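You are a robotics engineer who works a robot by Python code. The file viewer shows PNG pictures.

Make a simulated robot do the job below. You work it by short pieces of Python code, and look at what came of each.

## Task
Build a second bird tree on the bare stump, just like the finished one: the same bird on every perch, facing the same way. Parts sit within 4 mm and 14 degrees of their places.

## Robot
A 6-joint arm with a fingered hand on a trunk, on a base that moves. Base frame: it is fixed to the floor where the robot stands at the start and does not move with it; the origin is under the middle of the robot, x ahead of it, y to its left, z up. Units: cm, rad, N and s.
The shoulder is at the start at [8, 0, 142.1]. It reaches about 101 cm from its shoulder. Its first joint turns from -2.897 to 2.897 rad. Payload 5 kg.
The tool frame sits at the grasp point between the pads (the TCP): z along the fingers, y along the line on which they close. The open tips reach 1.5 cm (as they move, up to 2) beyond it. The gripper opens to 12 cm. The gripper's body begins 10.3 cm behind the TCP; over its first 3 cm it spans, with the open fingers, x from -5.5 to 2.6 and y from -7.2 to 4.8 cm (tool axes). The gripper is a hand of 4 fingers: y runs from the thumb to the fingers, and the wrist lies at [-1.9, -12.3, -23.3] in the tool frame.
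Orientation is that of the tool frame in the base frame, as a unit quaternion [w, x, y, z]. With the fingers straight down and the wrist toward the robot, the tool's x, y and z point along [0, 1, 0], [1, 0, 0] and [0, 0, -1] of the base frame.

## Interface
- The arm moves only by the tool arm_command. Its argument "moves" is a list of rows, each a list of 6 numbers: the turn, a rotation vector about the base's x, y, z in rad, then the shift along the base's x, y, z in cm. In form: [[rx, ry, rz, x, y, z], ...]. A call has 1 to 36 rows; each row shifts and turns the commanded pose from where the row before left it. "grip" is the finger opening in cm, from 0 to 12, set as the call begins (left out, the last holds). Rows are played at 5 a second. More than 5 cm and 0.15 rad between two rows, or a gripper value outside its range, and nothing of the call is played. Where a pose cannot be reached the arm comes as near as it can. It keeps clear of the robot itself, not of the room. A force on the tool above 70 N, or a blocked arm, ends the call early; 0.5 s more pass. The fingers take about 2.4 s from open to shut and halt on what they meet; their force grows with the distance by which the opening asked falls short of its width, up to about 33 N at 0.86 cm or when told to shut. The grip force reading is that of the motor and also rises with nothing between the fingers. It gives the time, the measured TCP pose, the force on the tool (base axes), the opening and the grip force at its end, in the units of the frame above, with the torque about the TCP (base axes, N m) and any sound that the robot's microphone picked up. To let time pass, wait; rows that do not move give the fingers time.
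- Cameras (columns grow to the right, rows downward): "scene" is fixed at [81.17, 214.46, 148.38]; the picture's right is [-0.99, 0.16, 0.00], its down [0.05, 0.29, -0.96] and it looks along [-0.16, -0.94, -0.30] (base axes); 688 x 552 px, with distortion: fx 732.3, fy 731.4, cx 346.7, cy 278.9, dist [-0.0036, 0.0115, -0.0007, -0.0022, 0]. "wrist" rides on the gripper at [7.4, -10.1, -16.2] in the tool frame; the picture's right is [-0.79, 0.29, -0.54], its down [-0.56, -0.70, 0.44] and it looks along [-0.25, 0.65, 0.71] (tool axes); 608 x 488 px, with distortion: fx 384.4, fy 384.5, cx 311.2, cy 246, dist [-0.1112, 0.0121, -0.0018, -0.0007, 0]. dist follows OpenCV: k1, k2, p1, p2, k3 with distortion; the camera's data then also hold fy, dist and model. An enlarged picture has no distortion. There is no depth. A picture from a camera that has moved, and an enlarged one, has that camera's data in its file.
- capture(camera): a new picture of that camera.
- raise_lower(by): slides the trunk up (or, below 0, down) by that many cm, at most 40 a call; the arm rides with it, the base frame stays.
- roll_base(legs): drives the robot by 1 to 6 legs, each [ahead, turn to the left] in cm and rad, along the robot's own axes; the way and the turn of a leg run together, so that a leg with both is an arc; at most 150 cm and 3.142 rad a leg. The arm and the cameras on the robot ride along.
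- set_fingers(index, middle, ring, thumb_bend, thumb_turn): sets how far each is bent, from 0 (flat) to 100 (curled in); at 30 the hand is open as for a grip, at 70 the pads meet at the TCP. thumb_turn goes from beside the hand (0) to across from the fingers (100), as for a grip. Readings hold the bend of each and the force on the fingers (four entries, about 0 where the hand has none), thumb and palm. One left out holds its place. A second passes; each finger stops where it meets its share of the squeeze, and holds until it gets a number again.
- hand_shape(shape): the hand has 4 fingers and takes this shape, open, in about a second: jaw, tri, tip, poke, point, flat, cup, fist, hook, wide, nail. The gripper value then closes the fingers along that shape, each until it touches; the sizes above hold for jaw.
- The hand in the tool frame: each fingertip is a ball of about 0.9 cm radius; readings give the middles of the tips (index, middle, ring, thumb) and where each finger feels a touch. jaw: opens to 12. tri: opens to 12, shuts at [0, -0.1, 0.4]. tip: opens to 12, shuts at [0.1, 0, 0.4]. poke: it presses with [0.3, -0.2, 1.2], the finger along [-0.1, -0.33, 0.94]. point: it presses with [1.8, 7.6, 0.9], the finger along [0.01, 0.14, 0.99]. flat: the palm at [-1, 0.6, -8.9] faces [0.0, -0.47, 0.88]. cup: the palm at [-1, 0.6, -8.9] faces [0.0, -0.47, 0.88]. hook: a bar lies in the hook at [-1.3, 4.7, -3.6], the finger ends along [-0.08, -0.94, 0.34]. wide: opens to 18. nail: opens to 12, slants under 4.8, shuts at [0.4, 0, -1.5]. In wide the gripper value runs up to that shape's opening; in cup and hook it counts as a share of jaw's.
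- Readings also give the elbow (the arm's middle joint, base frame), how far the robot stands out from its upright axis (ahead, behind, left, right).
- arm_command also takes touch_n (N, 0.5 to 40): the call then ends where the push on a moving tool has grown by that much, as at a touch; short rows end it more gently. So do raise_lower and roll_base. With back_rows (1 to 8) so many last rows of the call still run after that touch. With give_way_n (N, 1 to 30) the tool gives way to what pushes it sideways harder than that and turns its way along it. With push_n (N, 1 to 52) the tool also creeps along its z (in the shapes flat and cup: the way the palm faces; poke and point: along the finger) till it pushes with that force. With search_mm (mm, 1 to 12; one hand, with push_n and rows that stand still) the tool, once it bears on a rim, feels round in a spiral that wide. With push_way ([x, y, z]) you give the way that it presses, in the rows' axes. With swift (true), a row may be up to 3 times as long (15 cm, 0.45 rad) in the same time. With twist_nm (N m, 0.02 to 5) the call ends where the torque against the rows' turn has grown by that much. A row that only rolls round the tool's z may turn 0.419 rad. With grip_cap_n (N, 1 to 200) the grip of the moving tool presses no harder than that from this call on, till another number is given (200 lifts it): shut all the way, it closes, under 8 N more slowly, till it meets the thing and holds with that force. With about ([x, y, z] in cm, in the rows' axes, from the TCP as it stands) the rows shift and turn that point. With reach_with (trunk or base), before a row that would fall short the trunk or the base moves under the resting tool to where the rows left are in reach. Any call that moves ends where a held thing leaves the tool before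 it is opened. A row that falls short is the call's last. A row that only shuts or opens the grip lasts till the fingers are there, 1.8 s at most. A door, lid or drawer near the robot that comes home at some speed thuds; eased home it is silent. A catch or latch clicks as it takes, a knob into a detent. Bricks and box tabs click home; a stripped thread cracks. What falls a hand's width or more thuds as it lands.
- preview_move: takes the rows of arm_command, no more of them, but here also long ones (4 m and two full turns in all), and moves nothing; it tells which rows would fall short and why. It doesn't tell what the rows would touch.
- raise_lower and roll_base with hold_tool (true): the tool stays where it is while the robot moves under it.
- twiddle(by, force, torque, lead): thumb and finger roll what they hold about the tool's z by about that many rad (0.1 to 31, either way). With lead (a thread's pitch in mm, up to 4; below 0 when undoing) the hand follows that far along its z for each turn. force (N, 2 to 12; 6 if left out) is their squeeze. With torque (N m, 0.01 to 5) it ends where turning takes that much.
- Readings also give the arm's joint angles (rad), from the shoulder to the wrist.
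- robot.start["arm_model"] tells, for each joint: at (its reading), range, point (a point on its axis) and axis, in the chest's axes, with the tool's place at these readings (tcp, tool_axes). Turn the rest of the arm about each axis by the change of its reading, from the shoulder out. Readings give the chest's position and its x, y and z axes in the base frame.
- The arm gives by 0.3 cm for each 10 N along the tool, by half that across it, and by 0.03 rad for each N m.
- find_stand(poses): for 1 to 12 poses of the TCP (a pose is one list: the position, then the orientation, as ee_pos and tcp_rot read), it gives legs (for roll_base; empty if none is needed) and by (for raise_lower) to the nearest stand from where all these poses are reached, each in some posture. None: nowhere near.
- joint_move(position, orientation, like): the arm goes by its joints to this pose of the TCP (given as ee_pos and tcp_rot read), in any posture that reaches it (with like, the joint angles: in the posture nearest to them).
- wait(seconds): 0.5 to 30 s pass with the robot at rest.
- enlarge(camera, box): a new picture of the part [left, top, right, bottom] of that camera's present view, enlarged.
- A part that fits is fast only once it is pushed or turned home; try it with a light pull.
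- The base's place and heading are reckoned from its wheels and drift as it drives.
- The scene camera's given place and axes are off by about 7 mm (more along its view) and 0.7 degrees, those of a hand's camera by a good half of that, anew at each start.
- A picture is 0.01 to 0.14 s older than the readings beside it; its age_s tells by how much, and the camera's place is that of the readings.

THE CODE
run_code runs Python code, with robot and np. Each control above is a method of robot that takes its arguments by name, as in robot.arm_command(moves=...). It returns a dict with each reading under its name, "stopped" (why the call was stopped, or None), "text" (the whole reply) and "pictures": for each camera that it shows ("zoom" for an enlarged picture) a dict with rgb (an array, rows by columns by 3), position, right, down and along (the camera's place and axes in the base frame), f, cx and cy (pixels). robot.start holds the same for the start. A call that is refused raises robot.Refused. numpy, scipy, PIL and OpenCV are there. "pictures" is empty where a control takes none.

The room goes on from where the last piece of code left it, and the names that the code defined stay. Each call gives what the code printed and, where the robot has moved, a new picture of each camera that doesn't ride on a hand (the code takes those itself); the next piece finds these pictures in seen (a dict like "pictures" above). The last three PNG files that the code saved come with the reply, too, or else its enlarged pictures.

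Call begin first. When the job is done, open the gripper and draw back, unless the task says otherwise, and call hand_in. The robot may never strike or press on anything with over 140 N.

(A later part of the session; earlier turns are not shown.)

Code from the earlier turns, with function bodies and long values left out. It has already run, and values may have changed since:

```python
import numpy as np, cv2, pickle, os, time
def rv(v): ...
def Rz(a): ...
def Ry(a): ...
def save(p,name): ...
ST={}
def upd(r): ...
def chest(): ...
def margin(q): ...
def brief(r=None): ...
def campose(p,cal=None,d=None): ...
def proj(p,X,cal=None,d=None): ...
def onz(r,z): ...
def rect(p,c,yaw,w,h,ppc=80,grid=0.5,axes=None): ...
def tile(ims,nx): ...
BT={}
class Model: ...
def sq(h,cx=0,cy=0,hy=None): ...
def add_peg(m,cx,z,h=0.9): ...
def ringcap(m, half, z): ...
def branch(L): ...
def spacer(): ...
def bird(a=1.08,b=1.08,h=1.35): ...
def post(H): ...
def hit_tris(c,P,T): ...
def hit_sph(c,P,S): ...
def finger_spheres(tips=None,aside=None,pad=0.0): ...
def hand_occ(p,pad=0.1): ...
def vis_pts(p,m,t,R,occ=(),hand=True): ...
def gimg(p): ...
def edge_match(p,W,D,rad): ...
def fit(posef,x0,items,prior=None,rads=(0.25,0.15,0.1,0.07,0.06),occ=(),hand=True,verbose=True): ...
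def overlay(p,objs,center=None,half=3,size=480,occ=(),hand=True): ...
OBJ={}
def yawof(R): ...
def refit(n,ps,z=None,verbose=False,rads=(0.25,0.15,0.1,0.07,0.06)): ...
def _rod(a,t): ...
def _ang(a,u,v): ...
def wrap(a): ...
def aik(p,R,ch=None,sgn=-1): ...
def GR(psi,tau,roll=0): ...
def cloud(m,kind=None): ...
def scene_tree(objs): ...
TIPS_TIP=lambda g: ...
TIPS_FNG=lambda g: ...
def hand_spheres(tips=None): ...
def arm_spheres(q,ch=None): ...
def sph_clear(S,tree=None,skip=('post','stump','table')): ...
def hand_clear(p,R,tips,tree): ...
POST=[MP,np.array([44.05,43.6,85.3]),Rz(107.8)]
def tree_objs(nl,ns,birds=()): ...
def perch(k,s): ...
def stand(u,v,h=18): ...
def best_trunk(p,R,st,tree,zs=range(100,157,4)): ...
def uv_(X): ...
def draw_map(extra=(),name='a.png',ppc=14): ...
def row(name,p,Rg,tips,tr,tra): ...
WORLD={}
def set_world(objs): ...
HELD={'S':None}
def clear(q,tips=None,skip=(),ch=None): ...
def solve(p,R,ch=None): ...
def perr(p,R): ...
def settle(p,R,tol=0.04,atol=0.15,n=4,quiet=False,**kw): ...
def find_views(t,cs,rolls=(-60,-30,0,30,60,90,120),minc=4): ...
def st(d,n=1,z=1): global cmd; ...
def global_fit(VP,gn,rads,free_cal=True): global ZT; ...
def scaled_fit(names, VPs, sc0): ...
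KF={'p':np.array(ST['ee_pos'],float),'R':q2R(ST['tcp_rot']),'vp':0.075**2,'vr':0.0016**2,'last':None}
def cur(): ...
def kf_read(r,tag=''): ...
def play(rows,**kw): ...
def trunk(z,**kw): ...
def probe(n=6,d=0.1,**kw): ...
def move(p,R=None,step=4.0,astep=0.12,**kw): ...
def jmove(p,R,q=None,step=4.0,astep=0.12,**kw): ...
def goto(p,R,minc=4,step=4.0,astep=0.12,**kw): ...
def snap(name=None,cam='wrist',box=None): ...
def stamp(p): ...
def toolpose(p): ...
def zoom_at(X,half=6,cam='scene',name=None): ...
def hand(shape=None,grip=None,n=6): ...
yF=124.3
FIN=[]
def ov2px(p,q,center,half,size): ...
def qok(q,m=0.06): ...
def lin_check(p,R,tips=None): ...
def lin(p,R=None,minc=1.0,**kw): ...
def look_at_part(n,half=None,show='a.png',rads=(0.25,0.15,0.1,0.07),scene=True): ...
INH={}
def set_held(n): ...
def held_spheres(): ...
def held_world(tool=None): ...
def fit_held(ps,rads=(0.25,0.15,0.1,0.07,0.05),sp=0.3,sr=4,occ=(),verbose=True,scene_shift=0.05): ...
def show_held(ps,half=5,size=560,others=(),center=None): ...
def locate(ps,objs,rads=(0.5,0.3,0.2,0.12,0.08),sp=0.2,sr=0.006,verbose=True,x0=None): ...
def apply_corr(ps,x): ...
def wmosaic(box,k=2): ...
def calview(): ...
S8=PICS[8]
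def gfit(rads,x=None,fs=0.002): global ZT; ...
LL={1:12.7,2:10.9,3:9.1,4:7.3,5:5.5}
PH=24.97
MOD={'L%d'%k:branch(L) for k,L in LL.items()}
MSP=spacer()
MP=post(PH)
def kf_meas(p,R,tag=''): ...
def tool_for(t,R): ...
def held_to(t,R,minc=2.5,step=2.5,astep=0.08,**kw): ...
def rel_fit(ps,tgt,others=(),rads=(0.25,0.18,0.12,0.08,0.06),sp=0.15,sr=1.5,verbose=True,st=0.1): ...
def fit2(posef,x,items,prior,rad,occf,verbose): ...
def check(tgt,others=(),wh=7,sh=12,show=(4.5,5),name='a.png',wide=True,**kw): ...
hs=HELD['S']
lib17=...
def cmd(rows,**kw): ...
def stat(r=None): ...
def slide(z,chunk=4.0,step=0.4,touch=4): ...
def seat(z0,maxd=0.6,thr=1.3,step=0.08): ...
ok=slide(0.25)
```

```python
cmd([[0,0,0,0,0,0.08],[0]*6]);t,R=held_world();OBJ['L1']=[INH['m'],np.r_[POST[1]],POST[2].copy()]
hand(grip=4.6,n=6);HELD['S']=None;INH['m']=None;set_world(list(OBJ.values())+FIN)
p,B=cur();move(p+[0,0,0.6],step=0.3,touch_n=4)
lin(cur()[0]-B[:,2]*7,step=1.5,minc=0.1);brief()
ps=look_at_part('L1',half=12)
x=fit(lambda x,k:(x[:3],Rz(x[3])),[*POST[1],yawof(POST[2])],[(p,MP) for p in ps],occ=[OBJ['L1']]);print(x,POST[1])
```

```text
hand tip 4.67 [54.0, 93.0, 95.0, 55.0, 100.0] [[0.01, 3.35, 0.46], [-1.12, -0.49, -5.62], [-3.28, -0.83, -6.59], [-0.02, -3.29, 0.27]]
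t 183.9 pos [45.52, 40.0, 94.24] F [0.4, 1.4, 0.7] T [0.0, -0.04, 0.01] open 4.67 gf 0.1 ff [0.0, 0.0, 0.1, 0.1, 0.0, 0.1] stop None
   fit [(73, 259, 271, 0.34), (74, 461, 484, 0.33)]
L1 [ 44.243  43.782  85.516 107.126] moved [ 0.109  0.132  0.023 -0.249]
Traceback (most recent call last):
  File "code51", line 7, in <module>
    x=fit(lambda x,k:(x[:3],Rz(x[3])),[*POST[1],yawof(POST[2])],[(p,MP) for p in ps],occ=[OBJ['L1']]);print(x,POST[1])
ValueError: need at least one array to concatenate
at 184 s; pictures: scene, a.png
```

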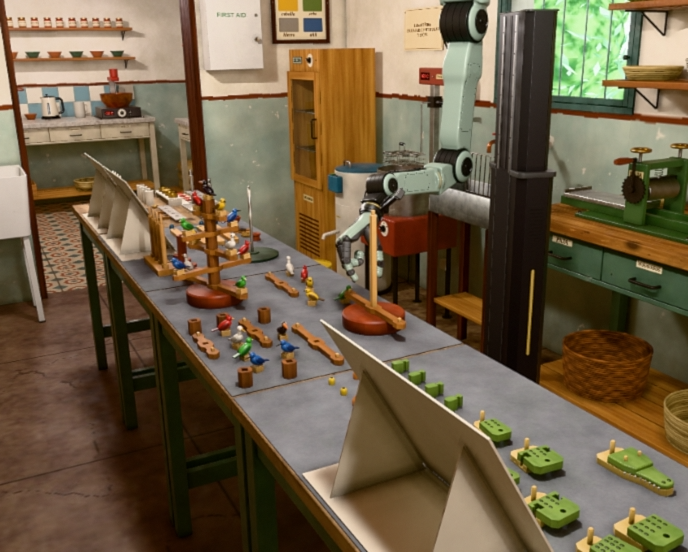

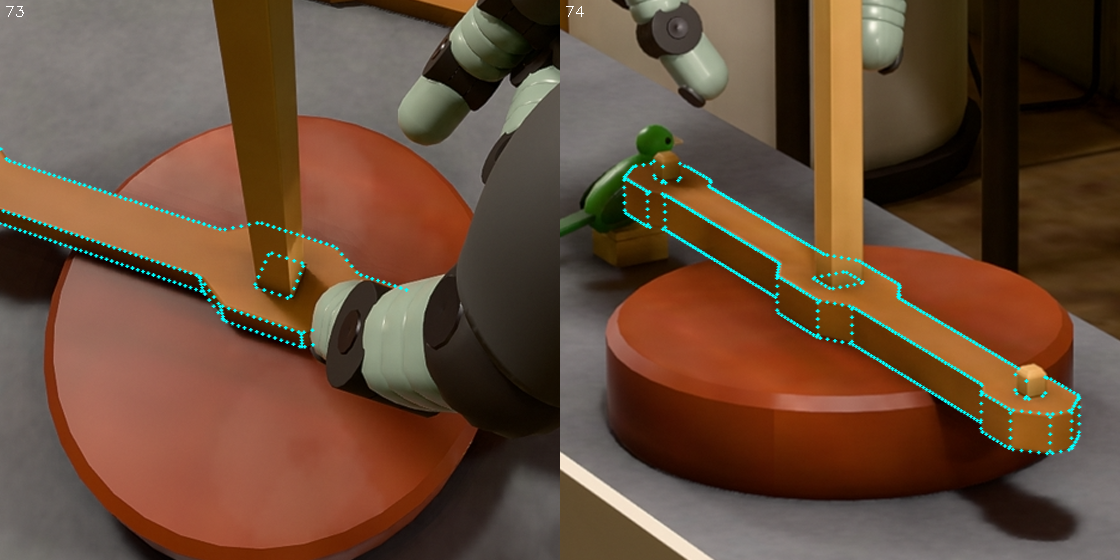

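```python
lib18=r'''
PIN=np.array([0.06,-0.04,0.45]);PINF=np.array([0.36,-0.04,0.43])
def world_without(*ns): set_world([o for k,o in OBJ.items() if k not in ns]+FIN)
def chz(z):
    cp,cR=chest();return np.r_[cp[:2],z],cR
def arm_ok(poses,z):
    c=99;m=9
    for p,R in poses:
        q=aik(p,R,chz(z))
        if not qok(q): return None
        c=min(c,sph_clear(arm_spheres(q,chz(z)),WORLD['tree'],skip=('post',))[0]);m=min(m,margin(q),q[3]-0.3,q[1]+0.35,abs(q[5])-0.1)
    return c,m
def pick_trunk(poses,prefer=None):
    L=[]
    for z in list(range(100,156,3))+[155.7]:
        o=arm_ok(poses,z)
        if o: L.append((min(o[0],7)+min(o[1],0.3)*10-0.01*abs(z-(prefer or ST['chest position'][2])),z,round(o[0],1),round(o[1],2)))
    return max(L)[1:] if L else None
def hclear(p,R,tips):
    S=hand_spheres(tips).copy();S[:,:3]=S[:,:3]@R.T+p;d,i=WORLD['tree'].query(S[:,:3]);d=d-S[:,3];k=d.argmin();X=WORLD['tree'].data[i[k]]
    near=min(OBJ,key=lambda n:np.linalg.norm(cloud(OBJ[n][0])@OBJ[n][2].T+OBJ[n][1]-X,axis=1).min())
    if np.linalg.norm(cloud(OBJ[near][0])@OBJ[near][2].T+OBJ[near][1]-X,axis=1).min()>0.01: near='FIN'
    return round(float(d[k]),2),near,np.round(hand_spheres(tips)[k,:3],1)
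def grasp_pose(n,psi,tau,h,pin=None):
    R=GR(psi,tau);return OBJ[n][1]+[0,0,h]-R@(PIN if pin is None else pin),R
def options(n,cands,tips,h,pin=None):
    world_without(n);y=yawof(OBJ[n][2])
    for a,tau in cands:
        p,R=grasp_pose(n,y+a,tau,h,pin);print(n,'a',a,'psi %.0f'%((y+a)%360),'tau',tau,'hand',min(hclear(p+[0,0,dz],R,tips) [:2] for dz in (0,1,2,4,6)),hclear(p,R,tips)[2],'trunk',pick_trunk([(p,R),(p+[0,0,9],R)]))
    world_without()
def go(p,R,z=None,minc=3.5,step=4,astep=0.12):
    zc=ST['chest position'][2];z=zc if z is None else z
    def vcheck(q,z0,z1):
        c=min(clear(q,ch=chz(zz)) for zz in np.linspace(z0,z1,12))
        if c[0]<min(minc,clear(q,ch=chz(z0))[0],clear(q,ch=chz(z1))[0])-0.3: raise RuntimeError('trunk way blocked %s'%(c,))
    if z>zc+0.6: vcheck(ST['joint angles'],zc,z);trunk(z);zc=ST['chest position'][2]
    dz=zc-z if zc-z>0.6 else 0
    if dz: vcheck(solve(p+[0,0,dz],R)[0],zc,z)
    goto(p+[0,0,dz],R,minc,step,astep)
    if dz: trunk(z);probe(2);lin(p,R,minc=0.5)
'''
open('lib18.py','w').write(lib18); exec(lib18)
options('sp5',[(0,30),(45,30),(45,35),(0,35)],TIPS_TIP(4.2),2.4)
options('L2',[(0,30)],TIPS_TIP(4.1),1.45)
options('sp4',[(0,30),(45,30),(45,35),(0,35)],TIPS_TIP(4.2),2.4)
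for psi in (62.4,107.4):
    print(psi,pick_trunk([(POST[1]+[0,0,z]-GR(psi,30)@PIN,GR(psi,30)) for z in (31,20,10,3.8)]))
```

```text
sp5 a 0 psi 24 tau 30 hand (2.56, 'FIN') [ 0.6  4.5 -5.3] trunk (142, 2.2, np.float64(0.42))
sp5 a 45 psi 69 tau 30 hand (0.67, 'FIN') [-1.3  3.6 -8.2] trunk (151, 11.6, np.float64(0.45))
sp5 a 45 psi 69 tau 35 hand (0.66, 'FIN') [-1.3  3.6 -8.7] trunk (151, 10.3, np.float64(0.35))
sp5 a 0 psi 24 tau 35 hand (2.7, 'FIN') [ -1.9 -12.3 -23.3] trunk (145, 1.8, np.float64(0.3))
L2 a 0 psi 107 tau 30 hand (0.12, 'toucan') [-3.4  3.5 -6.5] trunk (145, 3.7, np.float64(0.45))
sp4 a 0 psi 24 tau 30 hand (-0.35, 'red1') [ 0.1 -4.3 -1.7] trunk (121, 6.5, np.float64(0.36))
sp4 a 45 psi 69 tau 30 hand (0.49, 'FIN') [ -4.   -2.7 -12.5] trunk (139, 6.8, np.float64(0.32))
sp4 a 45 psi 69 tau 35 hand (-0.64, 'FIN') [ -4.   -2.7 -12.5] trunk (139, 6.7, np.float64(0.37))
sp4 a 0 psi 24 tau 35 hand (-0.31, 'red1') [ 0.1 -4.3 -1.7] trunk (124, 6.2, np.float64(0.41))
62.4 (155.7, 12.5, 0.29)
107.4 (155.7, 12.3, np.float64(0.38))
at 184 s; pictures: none, as the robot has not moved
```

```python
def bird_kind(kind):
    m=bird(1.1,0.92,1.36);rng=np.random.default_rng(0)
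    def ell(c,ax,tilt=0,n=200):
        d=rng.normal(size=(n,3));d/=np.linalg.norm(d,axis=1)[:,None];return (d*ax)@Ry(-tilt).T+c
    hz=5.15 if kind=='white' else 4.0;bx=dict(blue=3.25,green=2.2,white=3.25,red=2.35,yellow=2.5,toucan=4.05)[kind]
    C=[m.P,ell([-0.3,0,2.45],[1.9,0.98,1.05],30,350),ell([.8,0,hz],[.75,.72,.72],0,100)]
    C+=[ell([-0.6,s*0.88,2.3],[1.35,.27,.68],25,80) for s in (1,-1)]
    C+=[np.array([[x,y,z] for x in np.linspace(1.3,bx,12) for y,z in [(0,hz+.12),(0,hz-.22),(.15,hz-.05),(-.15,hz-.05)]]),np.array([[x,y,1.45+(x+3.6)*.27+dz] for x in np.linspace(-3.6,-1.8,10) for y in (-.45,0,.45) for dz in (-.1,.12)])]
    if kind=='white': C.append(ell([.8,0,4.1],[.5,.5,1],0,60))
    if kind=='red': C.append(ell([.4,0,4.9],[.3,.3,.55],0,30))
    m.C=np.vstack(C);m.kind=kind
    if kind=='white': m.S=np.vstack([m.S,[[.8,0,5.15,.75]]])
    return m
MK={k:bird_kind(k) for k in ['blue','green','white','red','yellow','toucan']}
for n in BT: OBJ[n][0]=MK[n.rstrip('12')]
KIND={(1,1):'green',(1,-1):'white',(2,1):'red',(2,-1):'blue',(3,1):'white',(3,-1):'yellow',(4,1):'blue',(4,-1):'green',(5,1):'yellow',(5,-1):'red'}
cF=np.array([83.58,14.96,85.5]);FIN=[]
for k in range(1,6):
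    y=yF+90*((k+1)%2);FIN.append([MOD['L%d'%k],cF+[0,0,5.02*(k-1)],Rz(y)]);FIN.append([MSP,cF+[0,0,5.02*(k-1)+1.4],Rz(y)])
    for a,s in ((0,1),(180,-1)): FIN.append([MK[KIND[k,s]],cF+Rz(y+a)[:,0]*LL[k]+[0,0,5.02*(k-1)+1.4],Rz(y+a)])
FIN.append([MK['toucan'],cF+[0,0,25.1],Rz(yF+180)])
options('sp5',[(0,30),(45,30),(45,28)],TIPS_TIP(4.2),2.4)
options('L2',[(0,30),(0,28)],TIPS_TIP(4.1),1.45)
options('sp4',[(0,30),(45,30),(45,28)],TIPS_TIP(4.2),2.6)
im=overlay(S8,[],center=cF+[0,0,14],half=19,size=900)
uv=proj(S8,cF+[0,0,14])[0];c_,R_=campose(S8);k_=900/2/(19*S8['f']/((cF+[0,0,14]-c_)@R_[:,2]))
for m,t,R in FIN:
    if hasattr(m,'kind'):
        for q in (proj(S8,m.C[::4]@R.T+t)-uv)*k_+450: cv2.circle(im,tuple(map(int,q)),1,(0,255,255),-1)
save(im,'a.png')
```

```text
sp5 a 0 psi 24 tau 30 hand (3.8, 'FIN') [0.2 3.  0.5] trunk (142, 2.2, np.float64(0.42))
sp5 a 45 psi 69 tau 30 hand (1.7, 'L4') [0.2 3.  0.5] trunk (151, 12.5, np.float64(0.45))
sp5 a 45 psi 69 tau 28 hand (1.7, 'L4') [0.2 3.  0.5] trunk (151, 13.0, np.float64(0.48))
L2 a 0 psi 107 tau 30 hand (0.43, 'toucan') [-3.4  3.5 -5.5] trunk (145, 3.7, np.float64(0.45))
L2 a 0 psi 107 tau 28 hand (0.58, 'toucan') [-3.4  3.5 -5.5] trunk (145, 3.1, np.float64(0.45))
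sp4 a 0 psi 24 tau 30 hand (-0.05, 'red1') [ 0.1 -4.3 -1.7] trunk (121, 6.5, np.float64(0.36))
sp4 a 45 psi 69 tau 30 hand (0.92, 'L4') [ 0.  -3.   0.4] trunk (139, 6.9, np.float64(0.33))
sp4 a 45 psi 69 tau 28 hand (0.92, 'L4') [ 0.  -3.   0.4] trunk (136, 7.0, np.float64(0.45))
at 184 s; pictures: a.png
```

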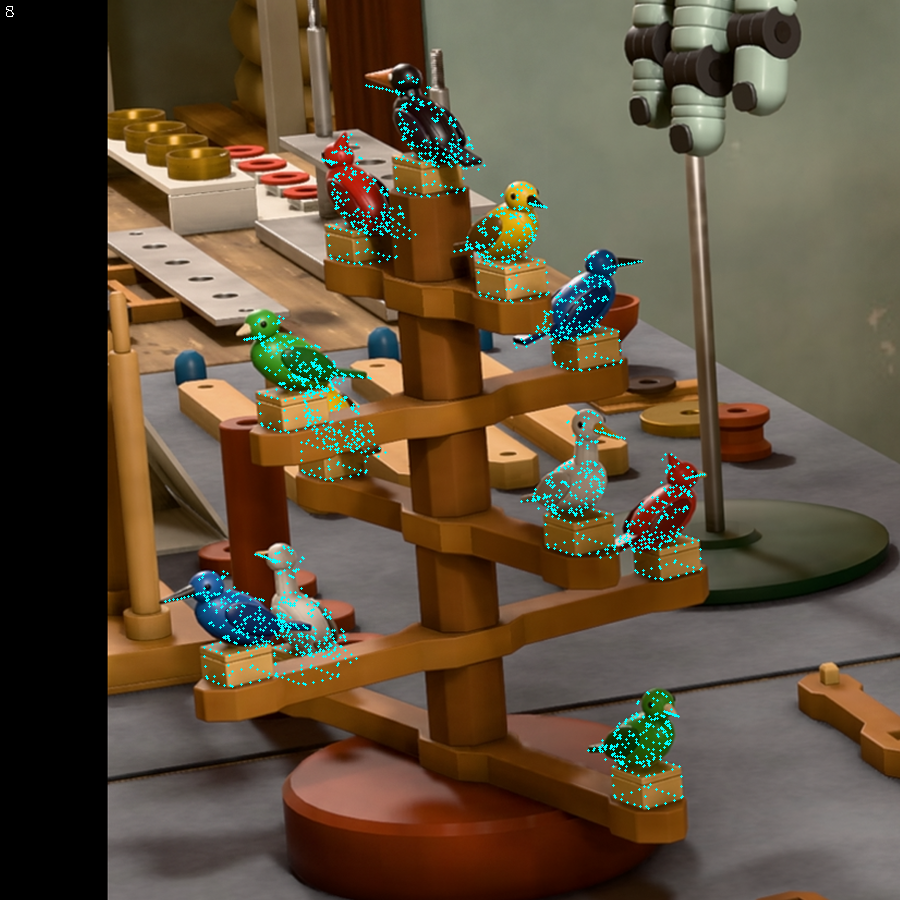

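```python
lib19=r'''
G={}
def approach(n,a,tau,h,g,z=None,up=3.0,high=10,pin=None,minc=3.5,back=0.0):
    G.update(n=n,a=a,tau=tau,h=h,pin=pin,up=up)
    p,R=grasp_pose(n,yawof(OBJ[n][2])+a,tau,h,pin);world_without()
    if g is not None and abs(ST['opening']-g)>0.3: hand(grip=g,n=4)
    go(p+[0,0,high]-R[:,2]*back,R,z,minc)
    world_without(n);print('way down',lin_check(p+[0,0,up],R));lin(p+[0,0,up],R,step=2,minc=0.3);probe(4)
    return relook()
def relook(**kw):
    n=G['n'];old=OBJ[n][1].copy();ps=look_at_part(n,**kw);return ps
def descend():
    n=G['n'];p,R=grasp_pose(n,yawof(OBJ[n][2])+G['a'],G['tau'],G['h'],G['pin']);world_without(n)
    if np.linalg.norm(cur()[0][:2]-p[:2])>0.6: raise RuntimeError('too far off')
    move(np.r_[p[:2],cur()[0][2]],R,step=0.5);print('hand clearance',hclear(p,R,ST['fingertips']))
    r=move(p,R,step=0.4,touch_n=4);brief();return r
def close(cap=6):
    r=cmd([[0]*6]*10,grip=0,grip_cap_n=cap)
    for i in range(4):
        if min(r['finger forces'][0],r['finger forces'][4])>0.6*cap: break
        r=cmd([[0]*6]*5)
    brief();print(r['fingertips'],r.get('touch'))
def lift(dz=3.0,half=None):
    n=G['n'];set_held(n);del OBJ[n];world_without()
    cmd([[0,0,0,0,0,0.3]]*4+[[0,0,0,0,0,(dz-1.2)/4]]*4+[[0]*6]*3);brief();print(ST['fingertips'],ST.get('touch'))
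    t,R=held_world();half=half or (7 if n[0]=='L' else 4.5)
    ps=[zoom_at(t+[0,0,1],half,'wrist'),zoom_at(t,12)]+([snap()] if n[0]=='L' else [])
    fit_held(ps,scene_shift=0.1,occ=[o for o in OBJ.values()]);save(tile(show_held(ps[:2],half*.8,560),2),'a.png');return ps
'''
open('lib19.py','w').write(lib19); exec(lib19)
print(arm_ok([grasp_pose('sp5',69,30,2.4)],155.7))
lin(cur()[0]-cur()[1][:,2]*6,step=2,minc=1)
ps=approach('sp5',45,30,2.4,4.6,z=151,up=2.6)
```

```text
None
way down (1.855332956711094, 'parts')
   fit [(75, 142, 143, 0.42), (76, 252, 284, 0.5)]
sp5 [71.298 35.52  81.771 23.082] moved [-0.006 -0.155 -0.097 -0.839]
at 193 s; pictures: scene, a.png
```

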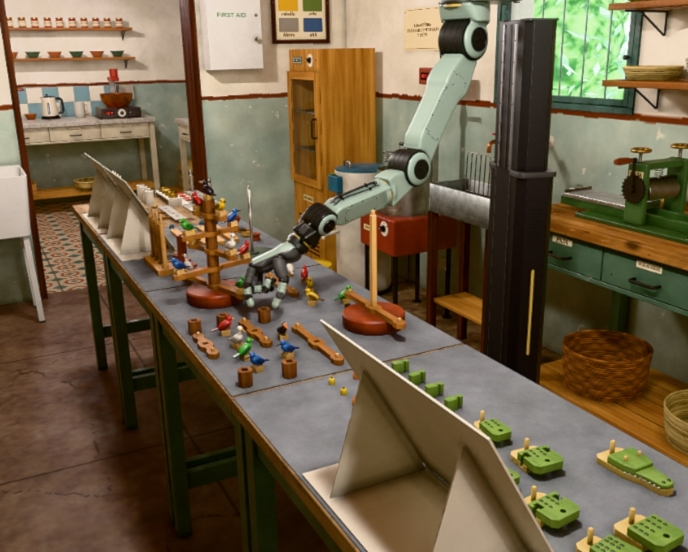

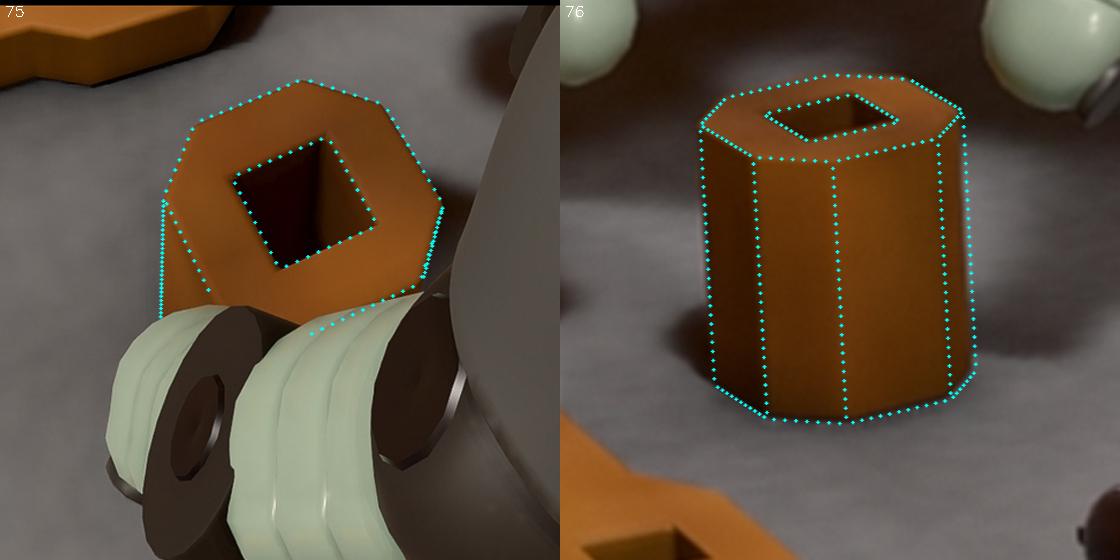

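```python
r=descend()
if not r['stopped']:
    close(6);ps=lift(3)
```

```text
hand clearance (1.81, 'FIN', array([-1.3,  3.6, -8.7]))
t 195.6 pos [71.27, 35.08, 84.64] F [0.1, -0.5, 0.4] T [0.01, 0.01, 0.01] open 4.66 gf 0.0 ff [0.0, 0.0, 0.0, 0.0, 0.1, 0.1] stop None
t 198.4 pos [71.25, 35.07, 84.64] F [-0.9, 0.0, 0.8] T [0.0, 0.01, 0.04] open 2.95 gf 5.9 ff [5.7, 0.1, 0.1, 0.0, 5.8, 0.0] stop None
[[0.18, 2.16, 0.55], [-1.12, -0.21, -6.92], [-3.29, -0.53, -7.82], [-0.02, -2.48, 0.25]] [[0.15, 1.44, 0.39], None, None, [-0.01, -1.54, 0.26]]
t 200.7 pos [71.21, 35.25, 87.57] F [1.3, -0.7, -0.6] T [0.03, 0.03, 0.01] open 2.95 gf 5.2 ff [5.7, 0.0, 0.0, 0.0, 5.7, 0.0] stop None
[[0.18, 2.16, 0.55], [-1.12, -0.21, -6.92], [-3.29, -0.53, -7.82], [-0.02, -2.48, 0.25]] [[0.15, 1.54, 0.39], None, None, [0.05, -1.67, 0.31]]
   fit [(77, 185, 202, 0.25), (78, 260, 264, 0.38)]
held: change [-0.085  0.058  0.081  1.813 -8.174 -1.336] scene shift [-0.002 -0.038  0.043] | in tool [-1.336 -0.005  2.546] | world [71.258 35.347 84.665] yaw 24.88 tilt [3.729 7.301]
at 201 s; pictures: scene, a.png
```

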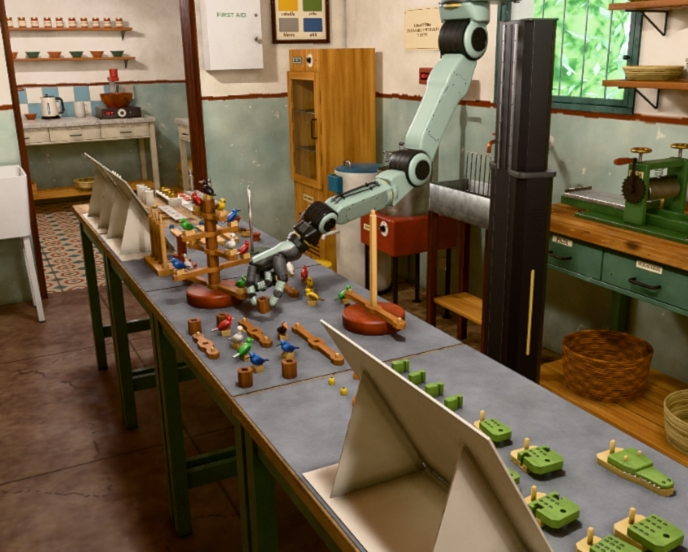

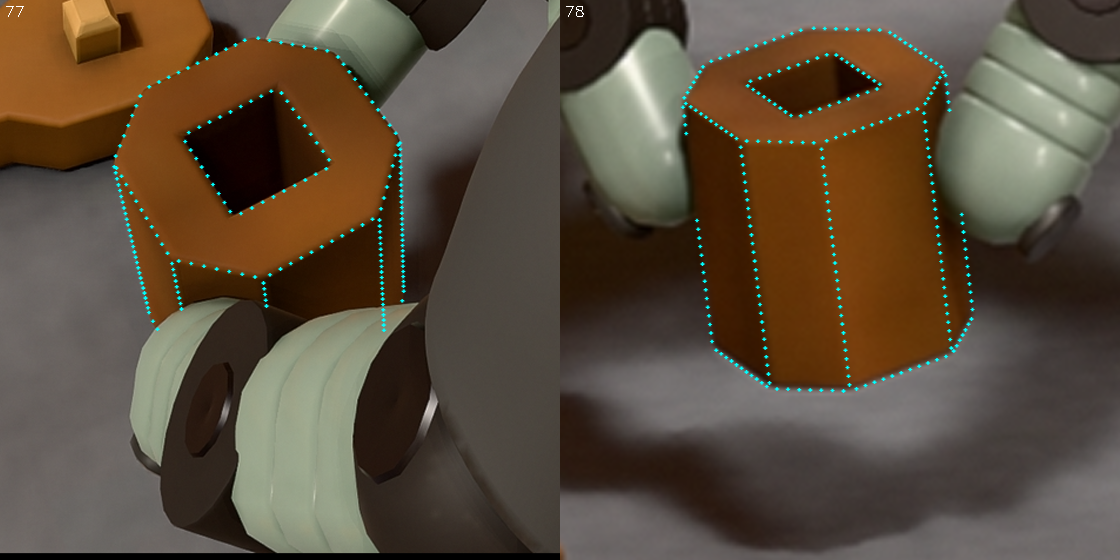

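```python
lib20=r'''
def post_plan(yaw,zf):
    hs=HELD['S'];HELD['S']=None;poses=[tool_for(POST[1]+[0,0,z],Rz(yaw)) for z in np.linspace(PH+4.5,zf,6)]
    print('hand',[hclear(p,R,ST['fingertips'])[:2] for p,R in poses]);HELD['S']=hs
    o=pick_trunk(poses);print('trunk',o);return o
def to_post(yaw,z,via=None):
    if z>ST['chest position'][2]+0.6: trunk(z)
    t,R=held_world();zc=POST[1][2]+PH+4.5
    p,B=tool_for(POST[1]+[0,0,PH+4.5],Rz(yaw))
    lin(cur()[0]+[0,0,5],step=2,minc=0.3)
    go(p,B,z,minc=3.0,step=2.5,astep=0.08)
    held_to(POST[1]+[0,0,PH+1.8],yaw,minc=None,step=1);probe(2)
def align_post(yaw,**kw):
    ps=check([POST],wh=6,show=(3.5,4),sr=4,sp=0.25,**kw);t,R=held_world();print('offset',t-POST[1]);return ps
'''
open('lib20.py','w').write(lib20); exec(lib20)
YA=yawof(POST[2])
o=post_plan(YA-90,1.4)
to_post(YA-90,o[0]);brief()
ps=align_post(YA-90)
```

```text
hand [(5.42, 'post'), (0.9, 'post'), (0.42, 'post'), (0.43, 'post'), (0.43, 'post'), (0.43, 'post')]
trunk (154, 14.9, 0.35)
t 210.4 pos [43.68, 43.25, 114.86] F [0.2, -1.1, 1.1] T [-0.03, -0.02, 0.02] open 2.93 gf 6.1 ff [5.8, 0.1, 0.0, 0.0, 5.7, 0.0] stop None
   fit [(79, 131, 146, 0.37), (80, 260, 270, 0.4), (81, 144, 146, 0.39), (79, 27, 27, 0.24), (80, 199, 199, 0.37), (81, 273, 296, 0.22)]
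in-hand change [ -0.503  -0.087  -0.044  -0.078 -15.176   0.001] tool [-0.158  0.089  0.   ] [-0.027  0.017 -0.007] scene [ 0.044 -0.015  0.014] 
 held at [ 43.461  43.187 111.909] yaw 16.08 tilt [ 7.552 13.019]
offset [-0.673 -0.463 26.415]
at 210 s; pictures: scene, a.png
```

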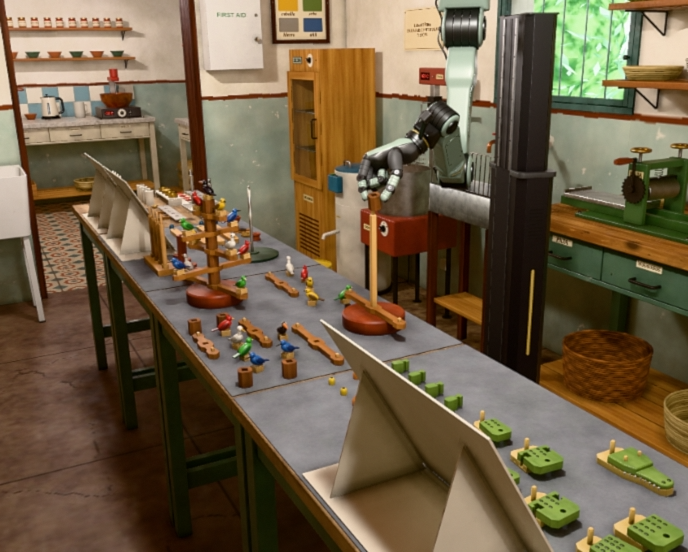

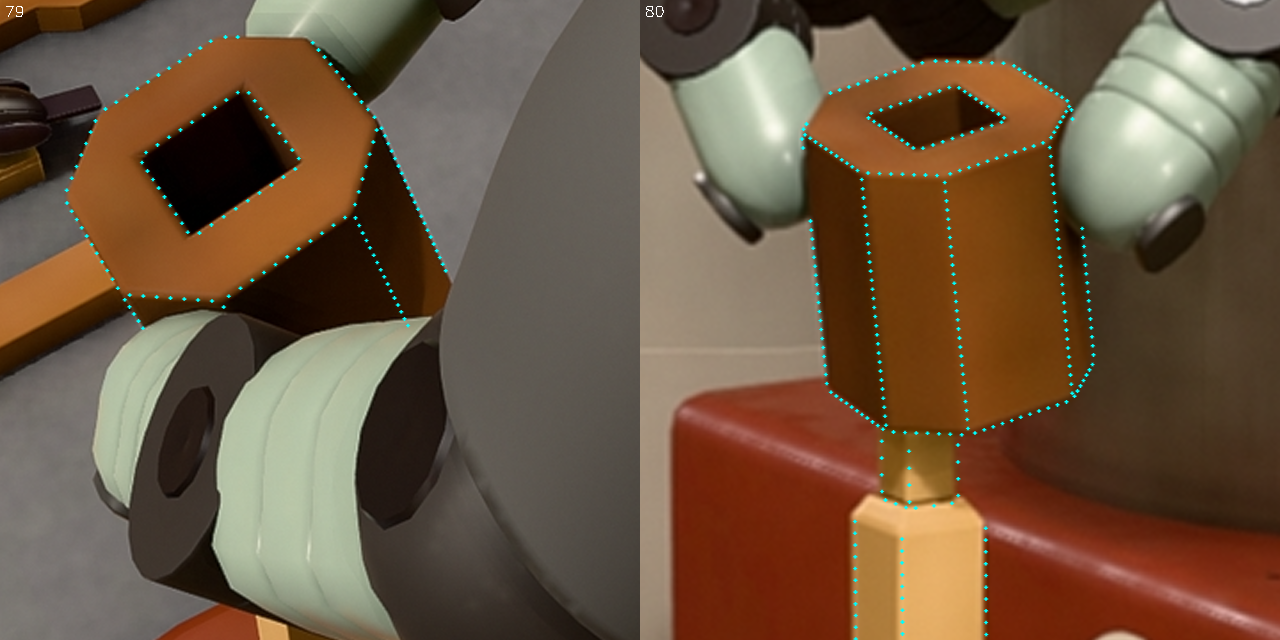

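```python
def pinch_in_part():
    tt=ST.get('touch');c=[np.array(tt[i]) for i in (0,3)] if tt and tt[0] and tt[3] else [np.array(ST['fingertips'][i]) for i in (0,3)]
    return [INH['R'].T@(x-INH['t']) for x in c]
def quick(rads=(0.4,0.25,0.15,0.1,0.07),half=5,name='a.png'):
    t,R=held_world();ps=[zoom_at(t+[0,0,1],half,'wrist'),zoom_at(t,12)];fit_held(ps,rads=rads,scene_shift=0.06,sr=10,sp=0.5,occ=list(OBJ.values()))
    if name: save(tile(show_held(ps,half*.8,560),2),name)
    return ps
print(pinch_in_part())
cmd([[0,0,0,0,0,0.5]]*3+[[0]*6]);upd(robot.wait(seconds=4));quick();print(pinch_in_part())
p,B=cur();pv=p+B@PIN;B2=rv(B[:,1]*np.radians(-6))@B
print('tau',np.degrees(np.arcsin(B[2,0])),np.degrees(np.arcsin(B2[2,0])))
move(pv-B2@PIN,B2,astep=0.03);upd(robot.wait(seconds=1));quick();print(pinch_in_part())
```

```text
[array([ 0.899, -1.344,  2.845]), array([-1.273,  0.882,  2.774])]
   fit [(82, 126, 139, 0.39), (83, 256, 264, 0.38)]
held: change [-0.164 -0.015  0.161 -0.973 -0.952  0.139] scene shift [ 0.017 -0.016  0.026] | in tool [-2.197 -0.098  2.46 ] | world [ 43.436  43.15  113.183] yaw 15.13 tilt [ 7.613 14.03 ]
[array([ 0.855, -1.336,  3.006]), array([-1.377,  0.915,  2.92 ])]
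tau 38.140825274327725 32.14136063012495
   fit [(84, 120, 134, 0.54), (85, 257, 263, 0.4)]
held: change [0.012 0.008 0.197 0.177 3.14  0.065] scene shift [ 0.11  -0.051  0.102] | in tool [-2.151 -0.093  2.7  ] | world [ 43.38   43.024 113.074] yaw 14.72 tilt [ 9.098 16.315]
[array([ 0.806, -1.361,  3.188]), array([-1.457,  0.903,  3.108])]
at 218 s; pictures: scene, a.png
```

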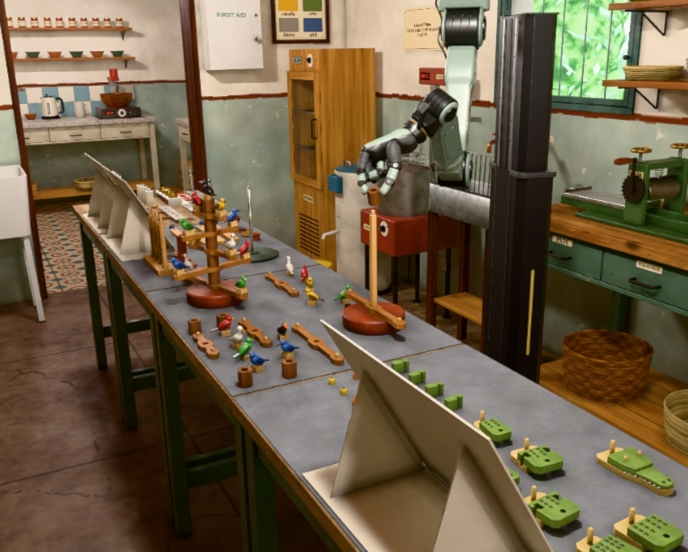

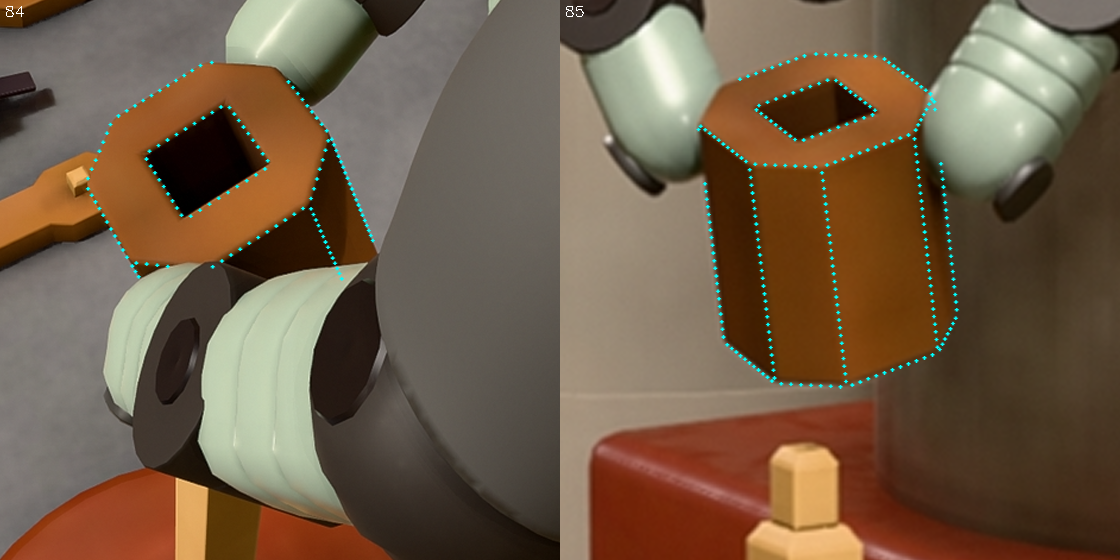

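```python
t,R=held_world();d=POST[1]+[0,0,PH+1.35]-t
cmd([np.r_[0,0,0,d/3]]*3)
ps=check([POST],wh=6,show=(3.5,4),sr=5,sp=0.25,name='b.png');t,R=held_world();off=t-POST[1];print('offset',off,pinch_in_part(),ST['t'])
if np.linalg.norm(off[:2])<0.5:
    r=cmd([[0,0,0,-off[0],-off[1],0]]+[[0,0,0,0,0,(PH-0.15-off[2])/4]]*4,touch_n=3);stat()
    if not r['stopped']:
        pc=np.mean(pinch_in_part(),0);lean=(R@pc)[:2]-(Rz(yawof(R))@pc)[:2];print('lean',lean)
        r=cmd([[0,0,0,-lean[0]/4,-lean[1]/4,-0.22]]*4+[[0,0,0,0,0,-0.45]]*3,touch_n=3);stat()
        pt=INH['t']+INH['R']@pc;B=cur()[1];INH['R']=B.T@Rz(YA-90);INH['t']=pt-INH['R']@pc
    ps=check([POST],wh=6,show=(3.5,4),sr=6,sp=0.3);t,R=held_world();print('offset',t-POST[1],pinch_in_part(),ST['t'])
```

```text
fit [(86, 140, 155, 0.43), (87, 260, 270, 0.39), (88, 154, 155, 0.36), (86, 77, 77, 0.25), (87, 204, 204, 0.34), (88, 309, 319, 0.18)]
in-hand change [-0.004  0.018  0.1    0.241  0.939 -0.006] tool [ 0.047  0.093 -0.041] [-0.061  0.044 -0.019] scene [ 0.047 -0.014  0.01 ] 
 held at [ 44.232  43.786 111.673] yaw 15.02 tilt [ 8.817 15.529]
offset [ 0.098  0.136 26.18 ] [array([ 0.758, -1.343,  3.274]), array([-1.442,  0.843,  3.214])] 218.6
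z 24.82 off [0.004 0.001] F [-0.3, 0.3, 0.8] T [0.03, -0.02, -0.03] ff 5.2 5.4 tips [0.18, 2.16, 0.55] [0.06, -2.47, 0.3] 
lean [0.518 0.892]
z 22.59 off [-0.51  -0.898] F [0.1, 0.4, 0.1] T [0.02, -0.03, -0.01] ff 5.2 5.4 tips [0.18, 2.16, 0.55] [0.06, -2.47, 0.3] 
   fit [(89, 168, 176, 0.37), (90, 229, 259, 0.34), (91, 169, 176, 0.25), (89, 106, 106, 0.23), (90, 224, 224, 0.36), (91, 271, 280, 0.26)]
in-hand change [ 0.08  -0.032  0.08   0.509  2.461  0.15 ] tool [-0.022 -0.114  0.107] [-0.027  0.055 -0.007] scene [ 0.048 -0.015  0.031] 
 held at [ 44.144  43.687 108.129] yaw 17.52 tilt [-0.732 -2.365]
offset [ 0.009  0.037 22.636] [array([ 0.749, -1.418,  3.393]), array([-1.427,  0.899,  3.277])] 221.9
at 222 s; pictures: scene, b.png, a.png
```

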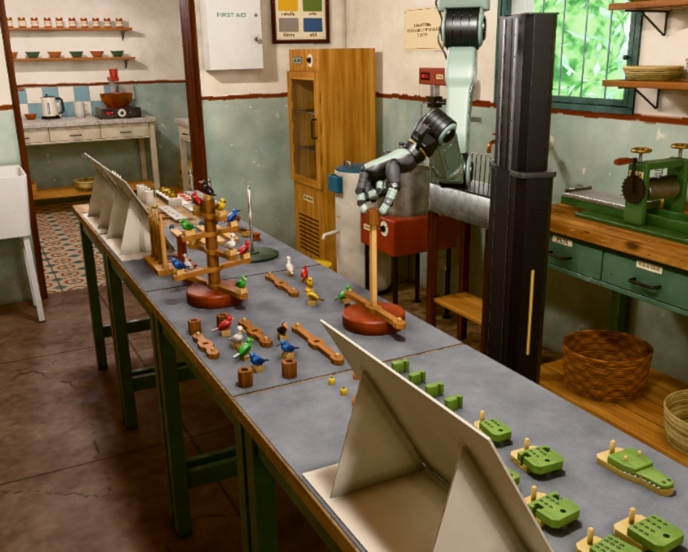

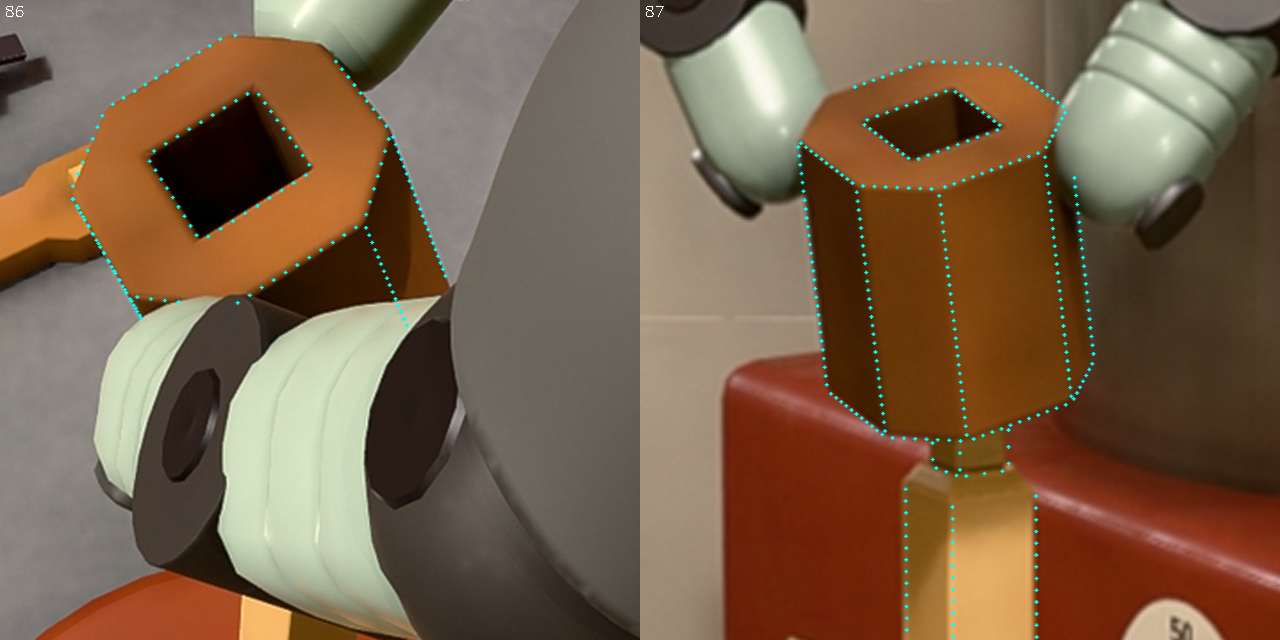

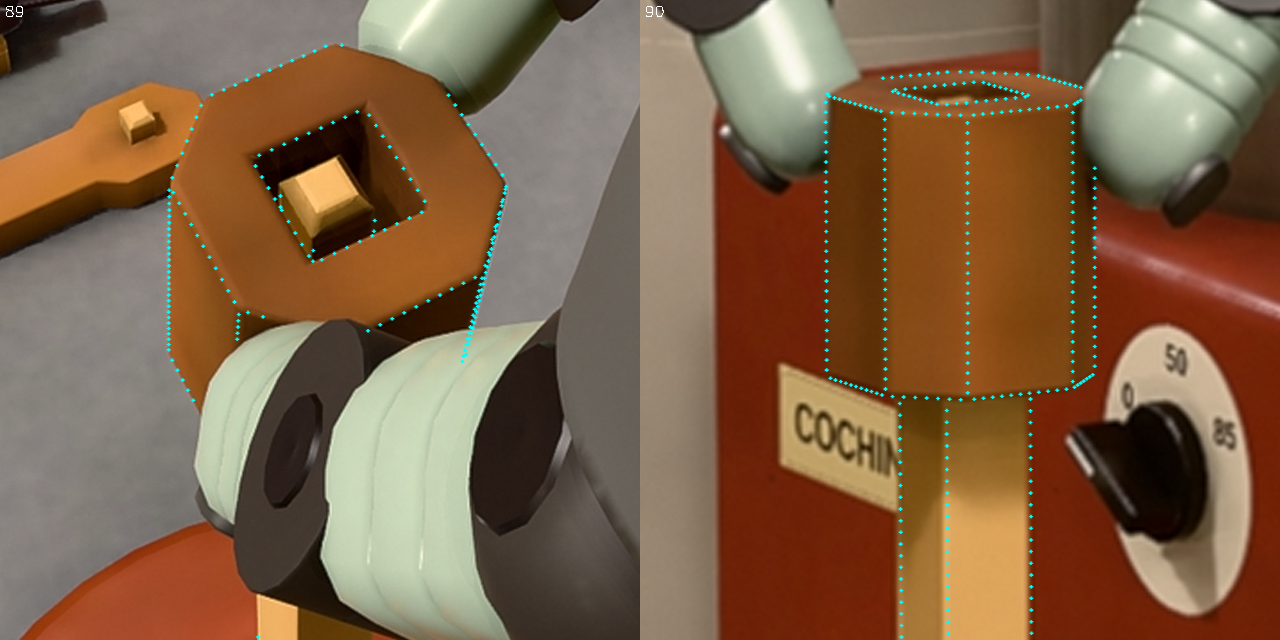

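```python
t,R=held_world();d=-(t+R[:,2]*3.3-POST[1])[:2];print(d)
hs=HELD['S'];HELD['S']=None;p,B=cur();print(lin_check(p+[0,0,-21],B));HELD['S']=hs
cmd([[0,0,0,d[0],d[1],-0.6]]+[[0,0,0,0,0,-1.2]]*15+[[0,0,0,0,0,-0.6]]);stat()
pc=np.mean(pinch_in_part(),0);pt=INH['t']+INH['R']@pc;B=cur()[1];INH['R']=B.T@Rz(YA-90);INH['t']=pt-INH['R']@pc
ps=check([POST,OBJ['L1']],wh=6,show=(4,4.5),sr=6,sp=0.3,wide=False);t,R=held_world();print('offset',t-POST[1],pinch_in_part(),ST['t'])
```

```text
[0.033 0.099]
(0.5763635323957227, 'parts')
z 3.45 off [0.087 0.106] F [-2.1, 0.3, 0.8] T [0.02, 0.04, 0.01] ff 4.6 5.8 tips [0.11, 2.05, 0.44] [0.03, -2.47, 0.42] 
   fit [(92, 125, 140, 0.83), (93, 196, 229, 0.49), (92, 83, 83, 0.14), (92, 71, 77, 0.72), (93, 198, 198, 0.62), (93, 463, 484, 0.38)]
in-hand change [-0.044 -0.131 -0.166  2.161 -0.934 -0.577] tool [0.137 0.034 0.133] [ 0.175 -0.162 -0.094] scene [ 0.032 -0.007  0.016] 
 held at [44.16  43.611 89.166] yaw 18.91 tilt [ 1.595 -0.098]
offset [ 0.026 -0.039  3.673] [array([ 0.73 , -1.332,  3.249]), array([-1.343,  0.878,  3.148])] 225.7
at 226 s; pictures: scene, a.png
```

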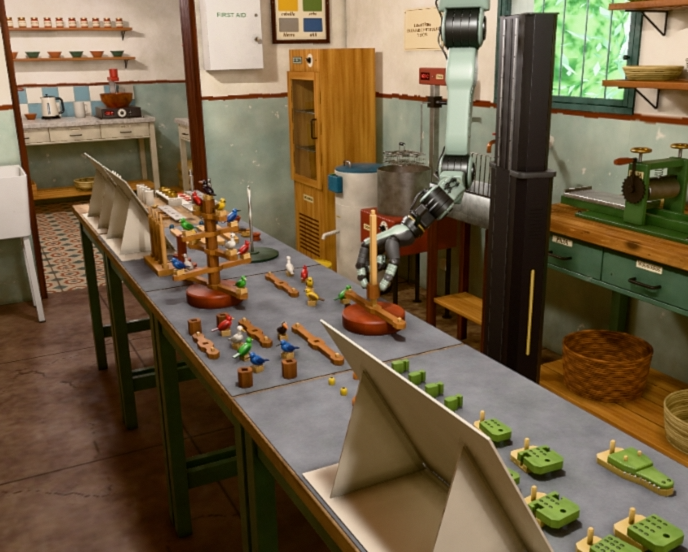

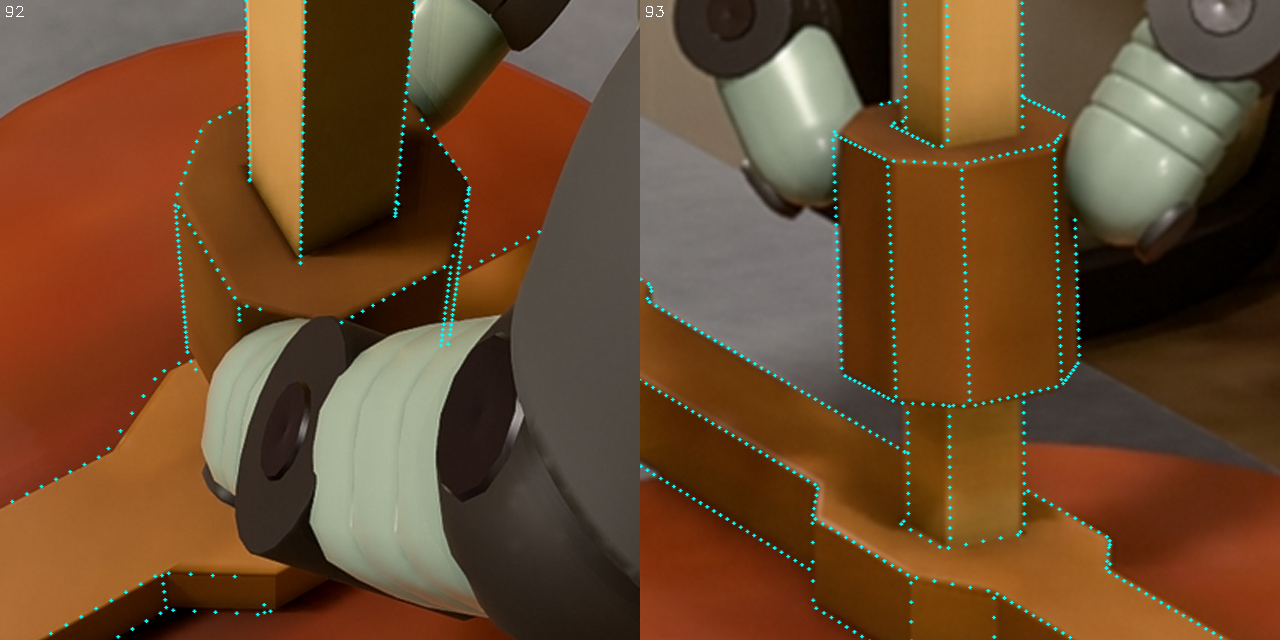

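```python
lib21=r'''
def release(name,t,R,g,back=7,vertical=False,n=6):
    OBJ[name]=[INH['m'],np.array(t,float),R.copy()]
    if g is not None: hand(grip=g,n=n)
    HELD['S']=None;INH['m']=None;world_without()
    p,B=cur();move(p+[0,0,0.6],step=0.3,touch_n=4)
    r=lin(cur()[0]+(np.array([0,0,back]) if vertical else -B[:,2]*back),step=1.2,minc=-0.3);brief()
'''
open('lib21.py','w').write(lib21); exec(lib21)
cmd([[0,0,0,-0.15,0,0]]);slide(1.34+0.25,touch=3.5);print(seat(0))
cmd([[0,0,0,0,0,0.05],[0]*6]);print(held_world()[0]-POST[1])
release('s1',POST[1]+[0,0,1.36],Rz(YA),4.6)
ps=look_at_part('s1',half=6)
```

```text
z 1.59 off [-0.127 -0.041] F [1.28, -0.43, -0.32] T [0.0, 0.03, -0.02] ff 6.4 5.0 tips [0.04, 2.17, 0.51] [-0.12, -2.38, 0.41] 
z 1.50 off [-0.128 -0.043] F [0.72, -0.4, 0.13] T [-0.01, -0.01, -0.01] ff 6.0 5.3 tips [0.04, 2.17, 0.51] [-0.12, -2.38, 0.41] 
z 1.42 off [-0.128 -0.043] F [0.58, -0.29, 0.16] T [0.01, -0.05, 0.0] ff 6.1 5.4 tips [0.04, 2.17, 0.51] [-0.12, -2.38, 0.41] 
z 1.34 off [-0.129 -0.044] F [0.47, 0.3, 0.08] T [0.02, -0.01, 0.02] ff 6.0 5.5 tips [0.04, 2.17, 0.51] [-0.12, -2.38, 0.41] 
z 1.25 off [-0.129 -0.046] F [1.63, 0.08, 1.04] T [0.0, -0.02, 0.02] ff 6.5 4.9 tips [0.04, 2.17, 0.51] [0.07, -2.45, 0.42] 
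z 1.17 off [-0.131 -0.047] F [2.09, -0.25, 2.09] T [0.0, -0.03, -0.04] ff 6.1 5.0 tips [0.06, 2.29, 0.47] [0.07, -2.29, 0.37] 
True
[-0.131 -0.047  1.217]
hand tip 4.8 [54.0, 93.0, 95.0, 55.0, 100.0] [[0.04, 3.31, 0.4], [-1.24, -0.57, -5.69], [-3.32, -0.77, -6.62], [-0.03, -3.29, 0.34]]
t 240.1 pos [41.83, 39.69, 96.52] F [0.4, 0.1, 0.3] T [0.05, 0.01, 0.01] open 4.8 gf 0.0 ff [0.0, 0.0, 0.0, 0.1, 0.0, 0.0] stop None
   fit [(94, 135, 208, 1.0), (95, 182, 209, 0.43)]
s1 [ 44.084  43.561  86.819 106.074] moved [-0.051 -0.089 -0.034 -1.301]
at 240 s; pictures: scene, a.png
```

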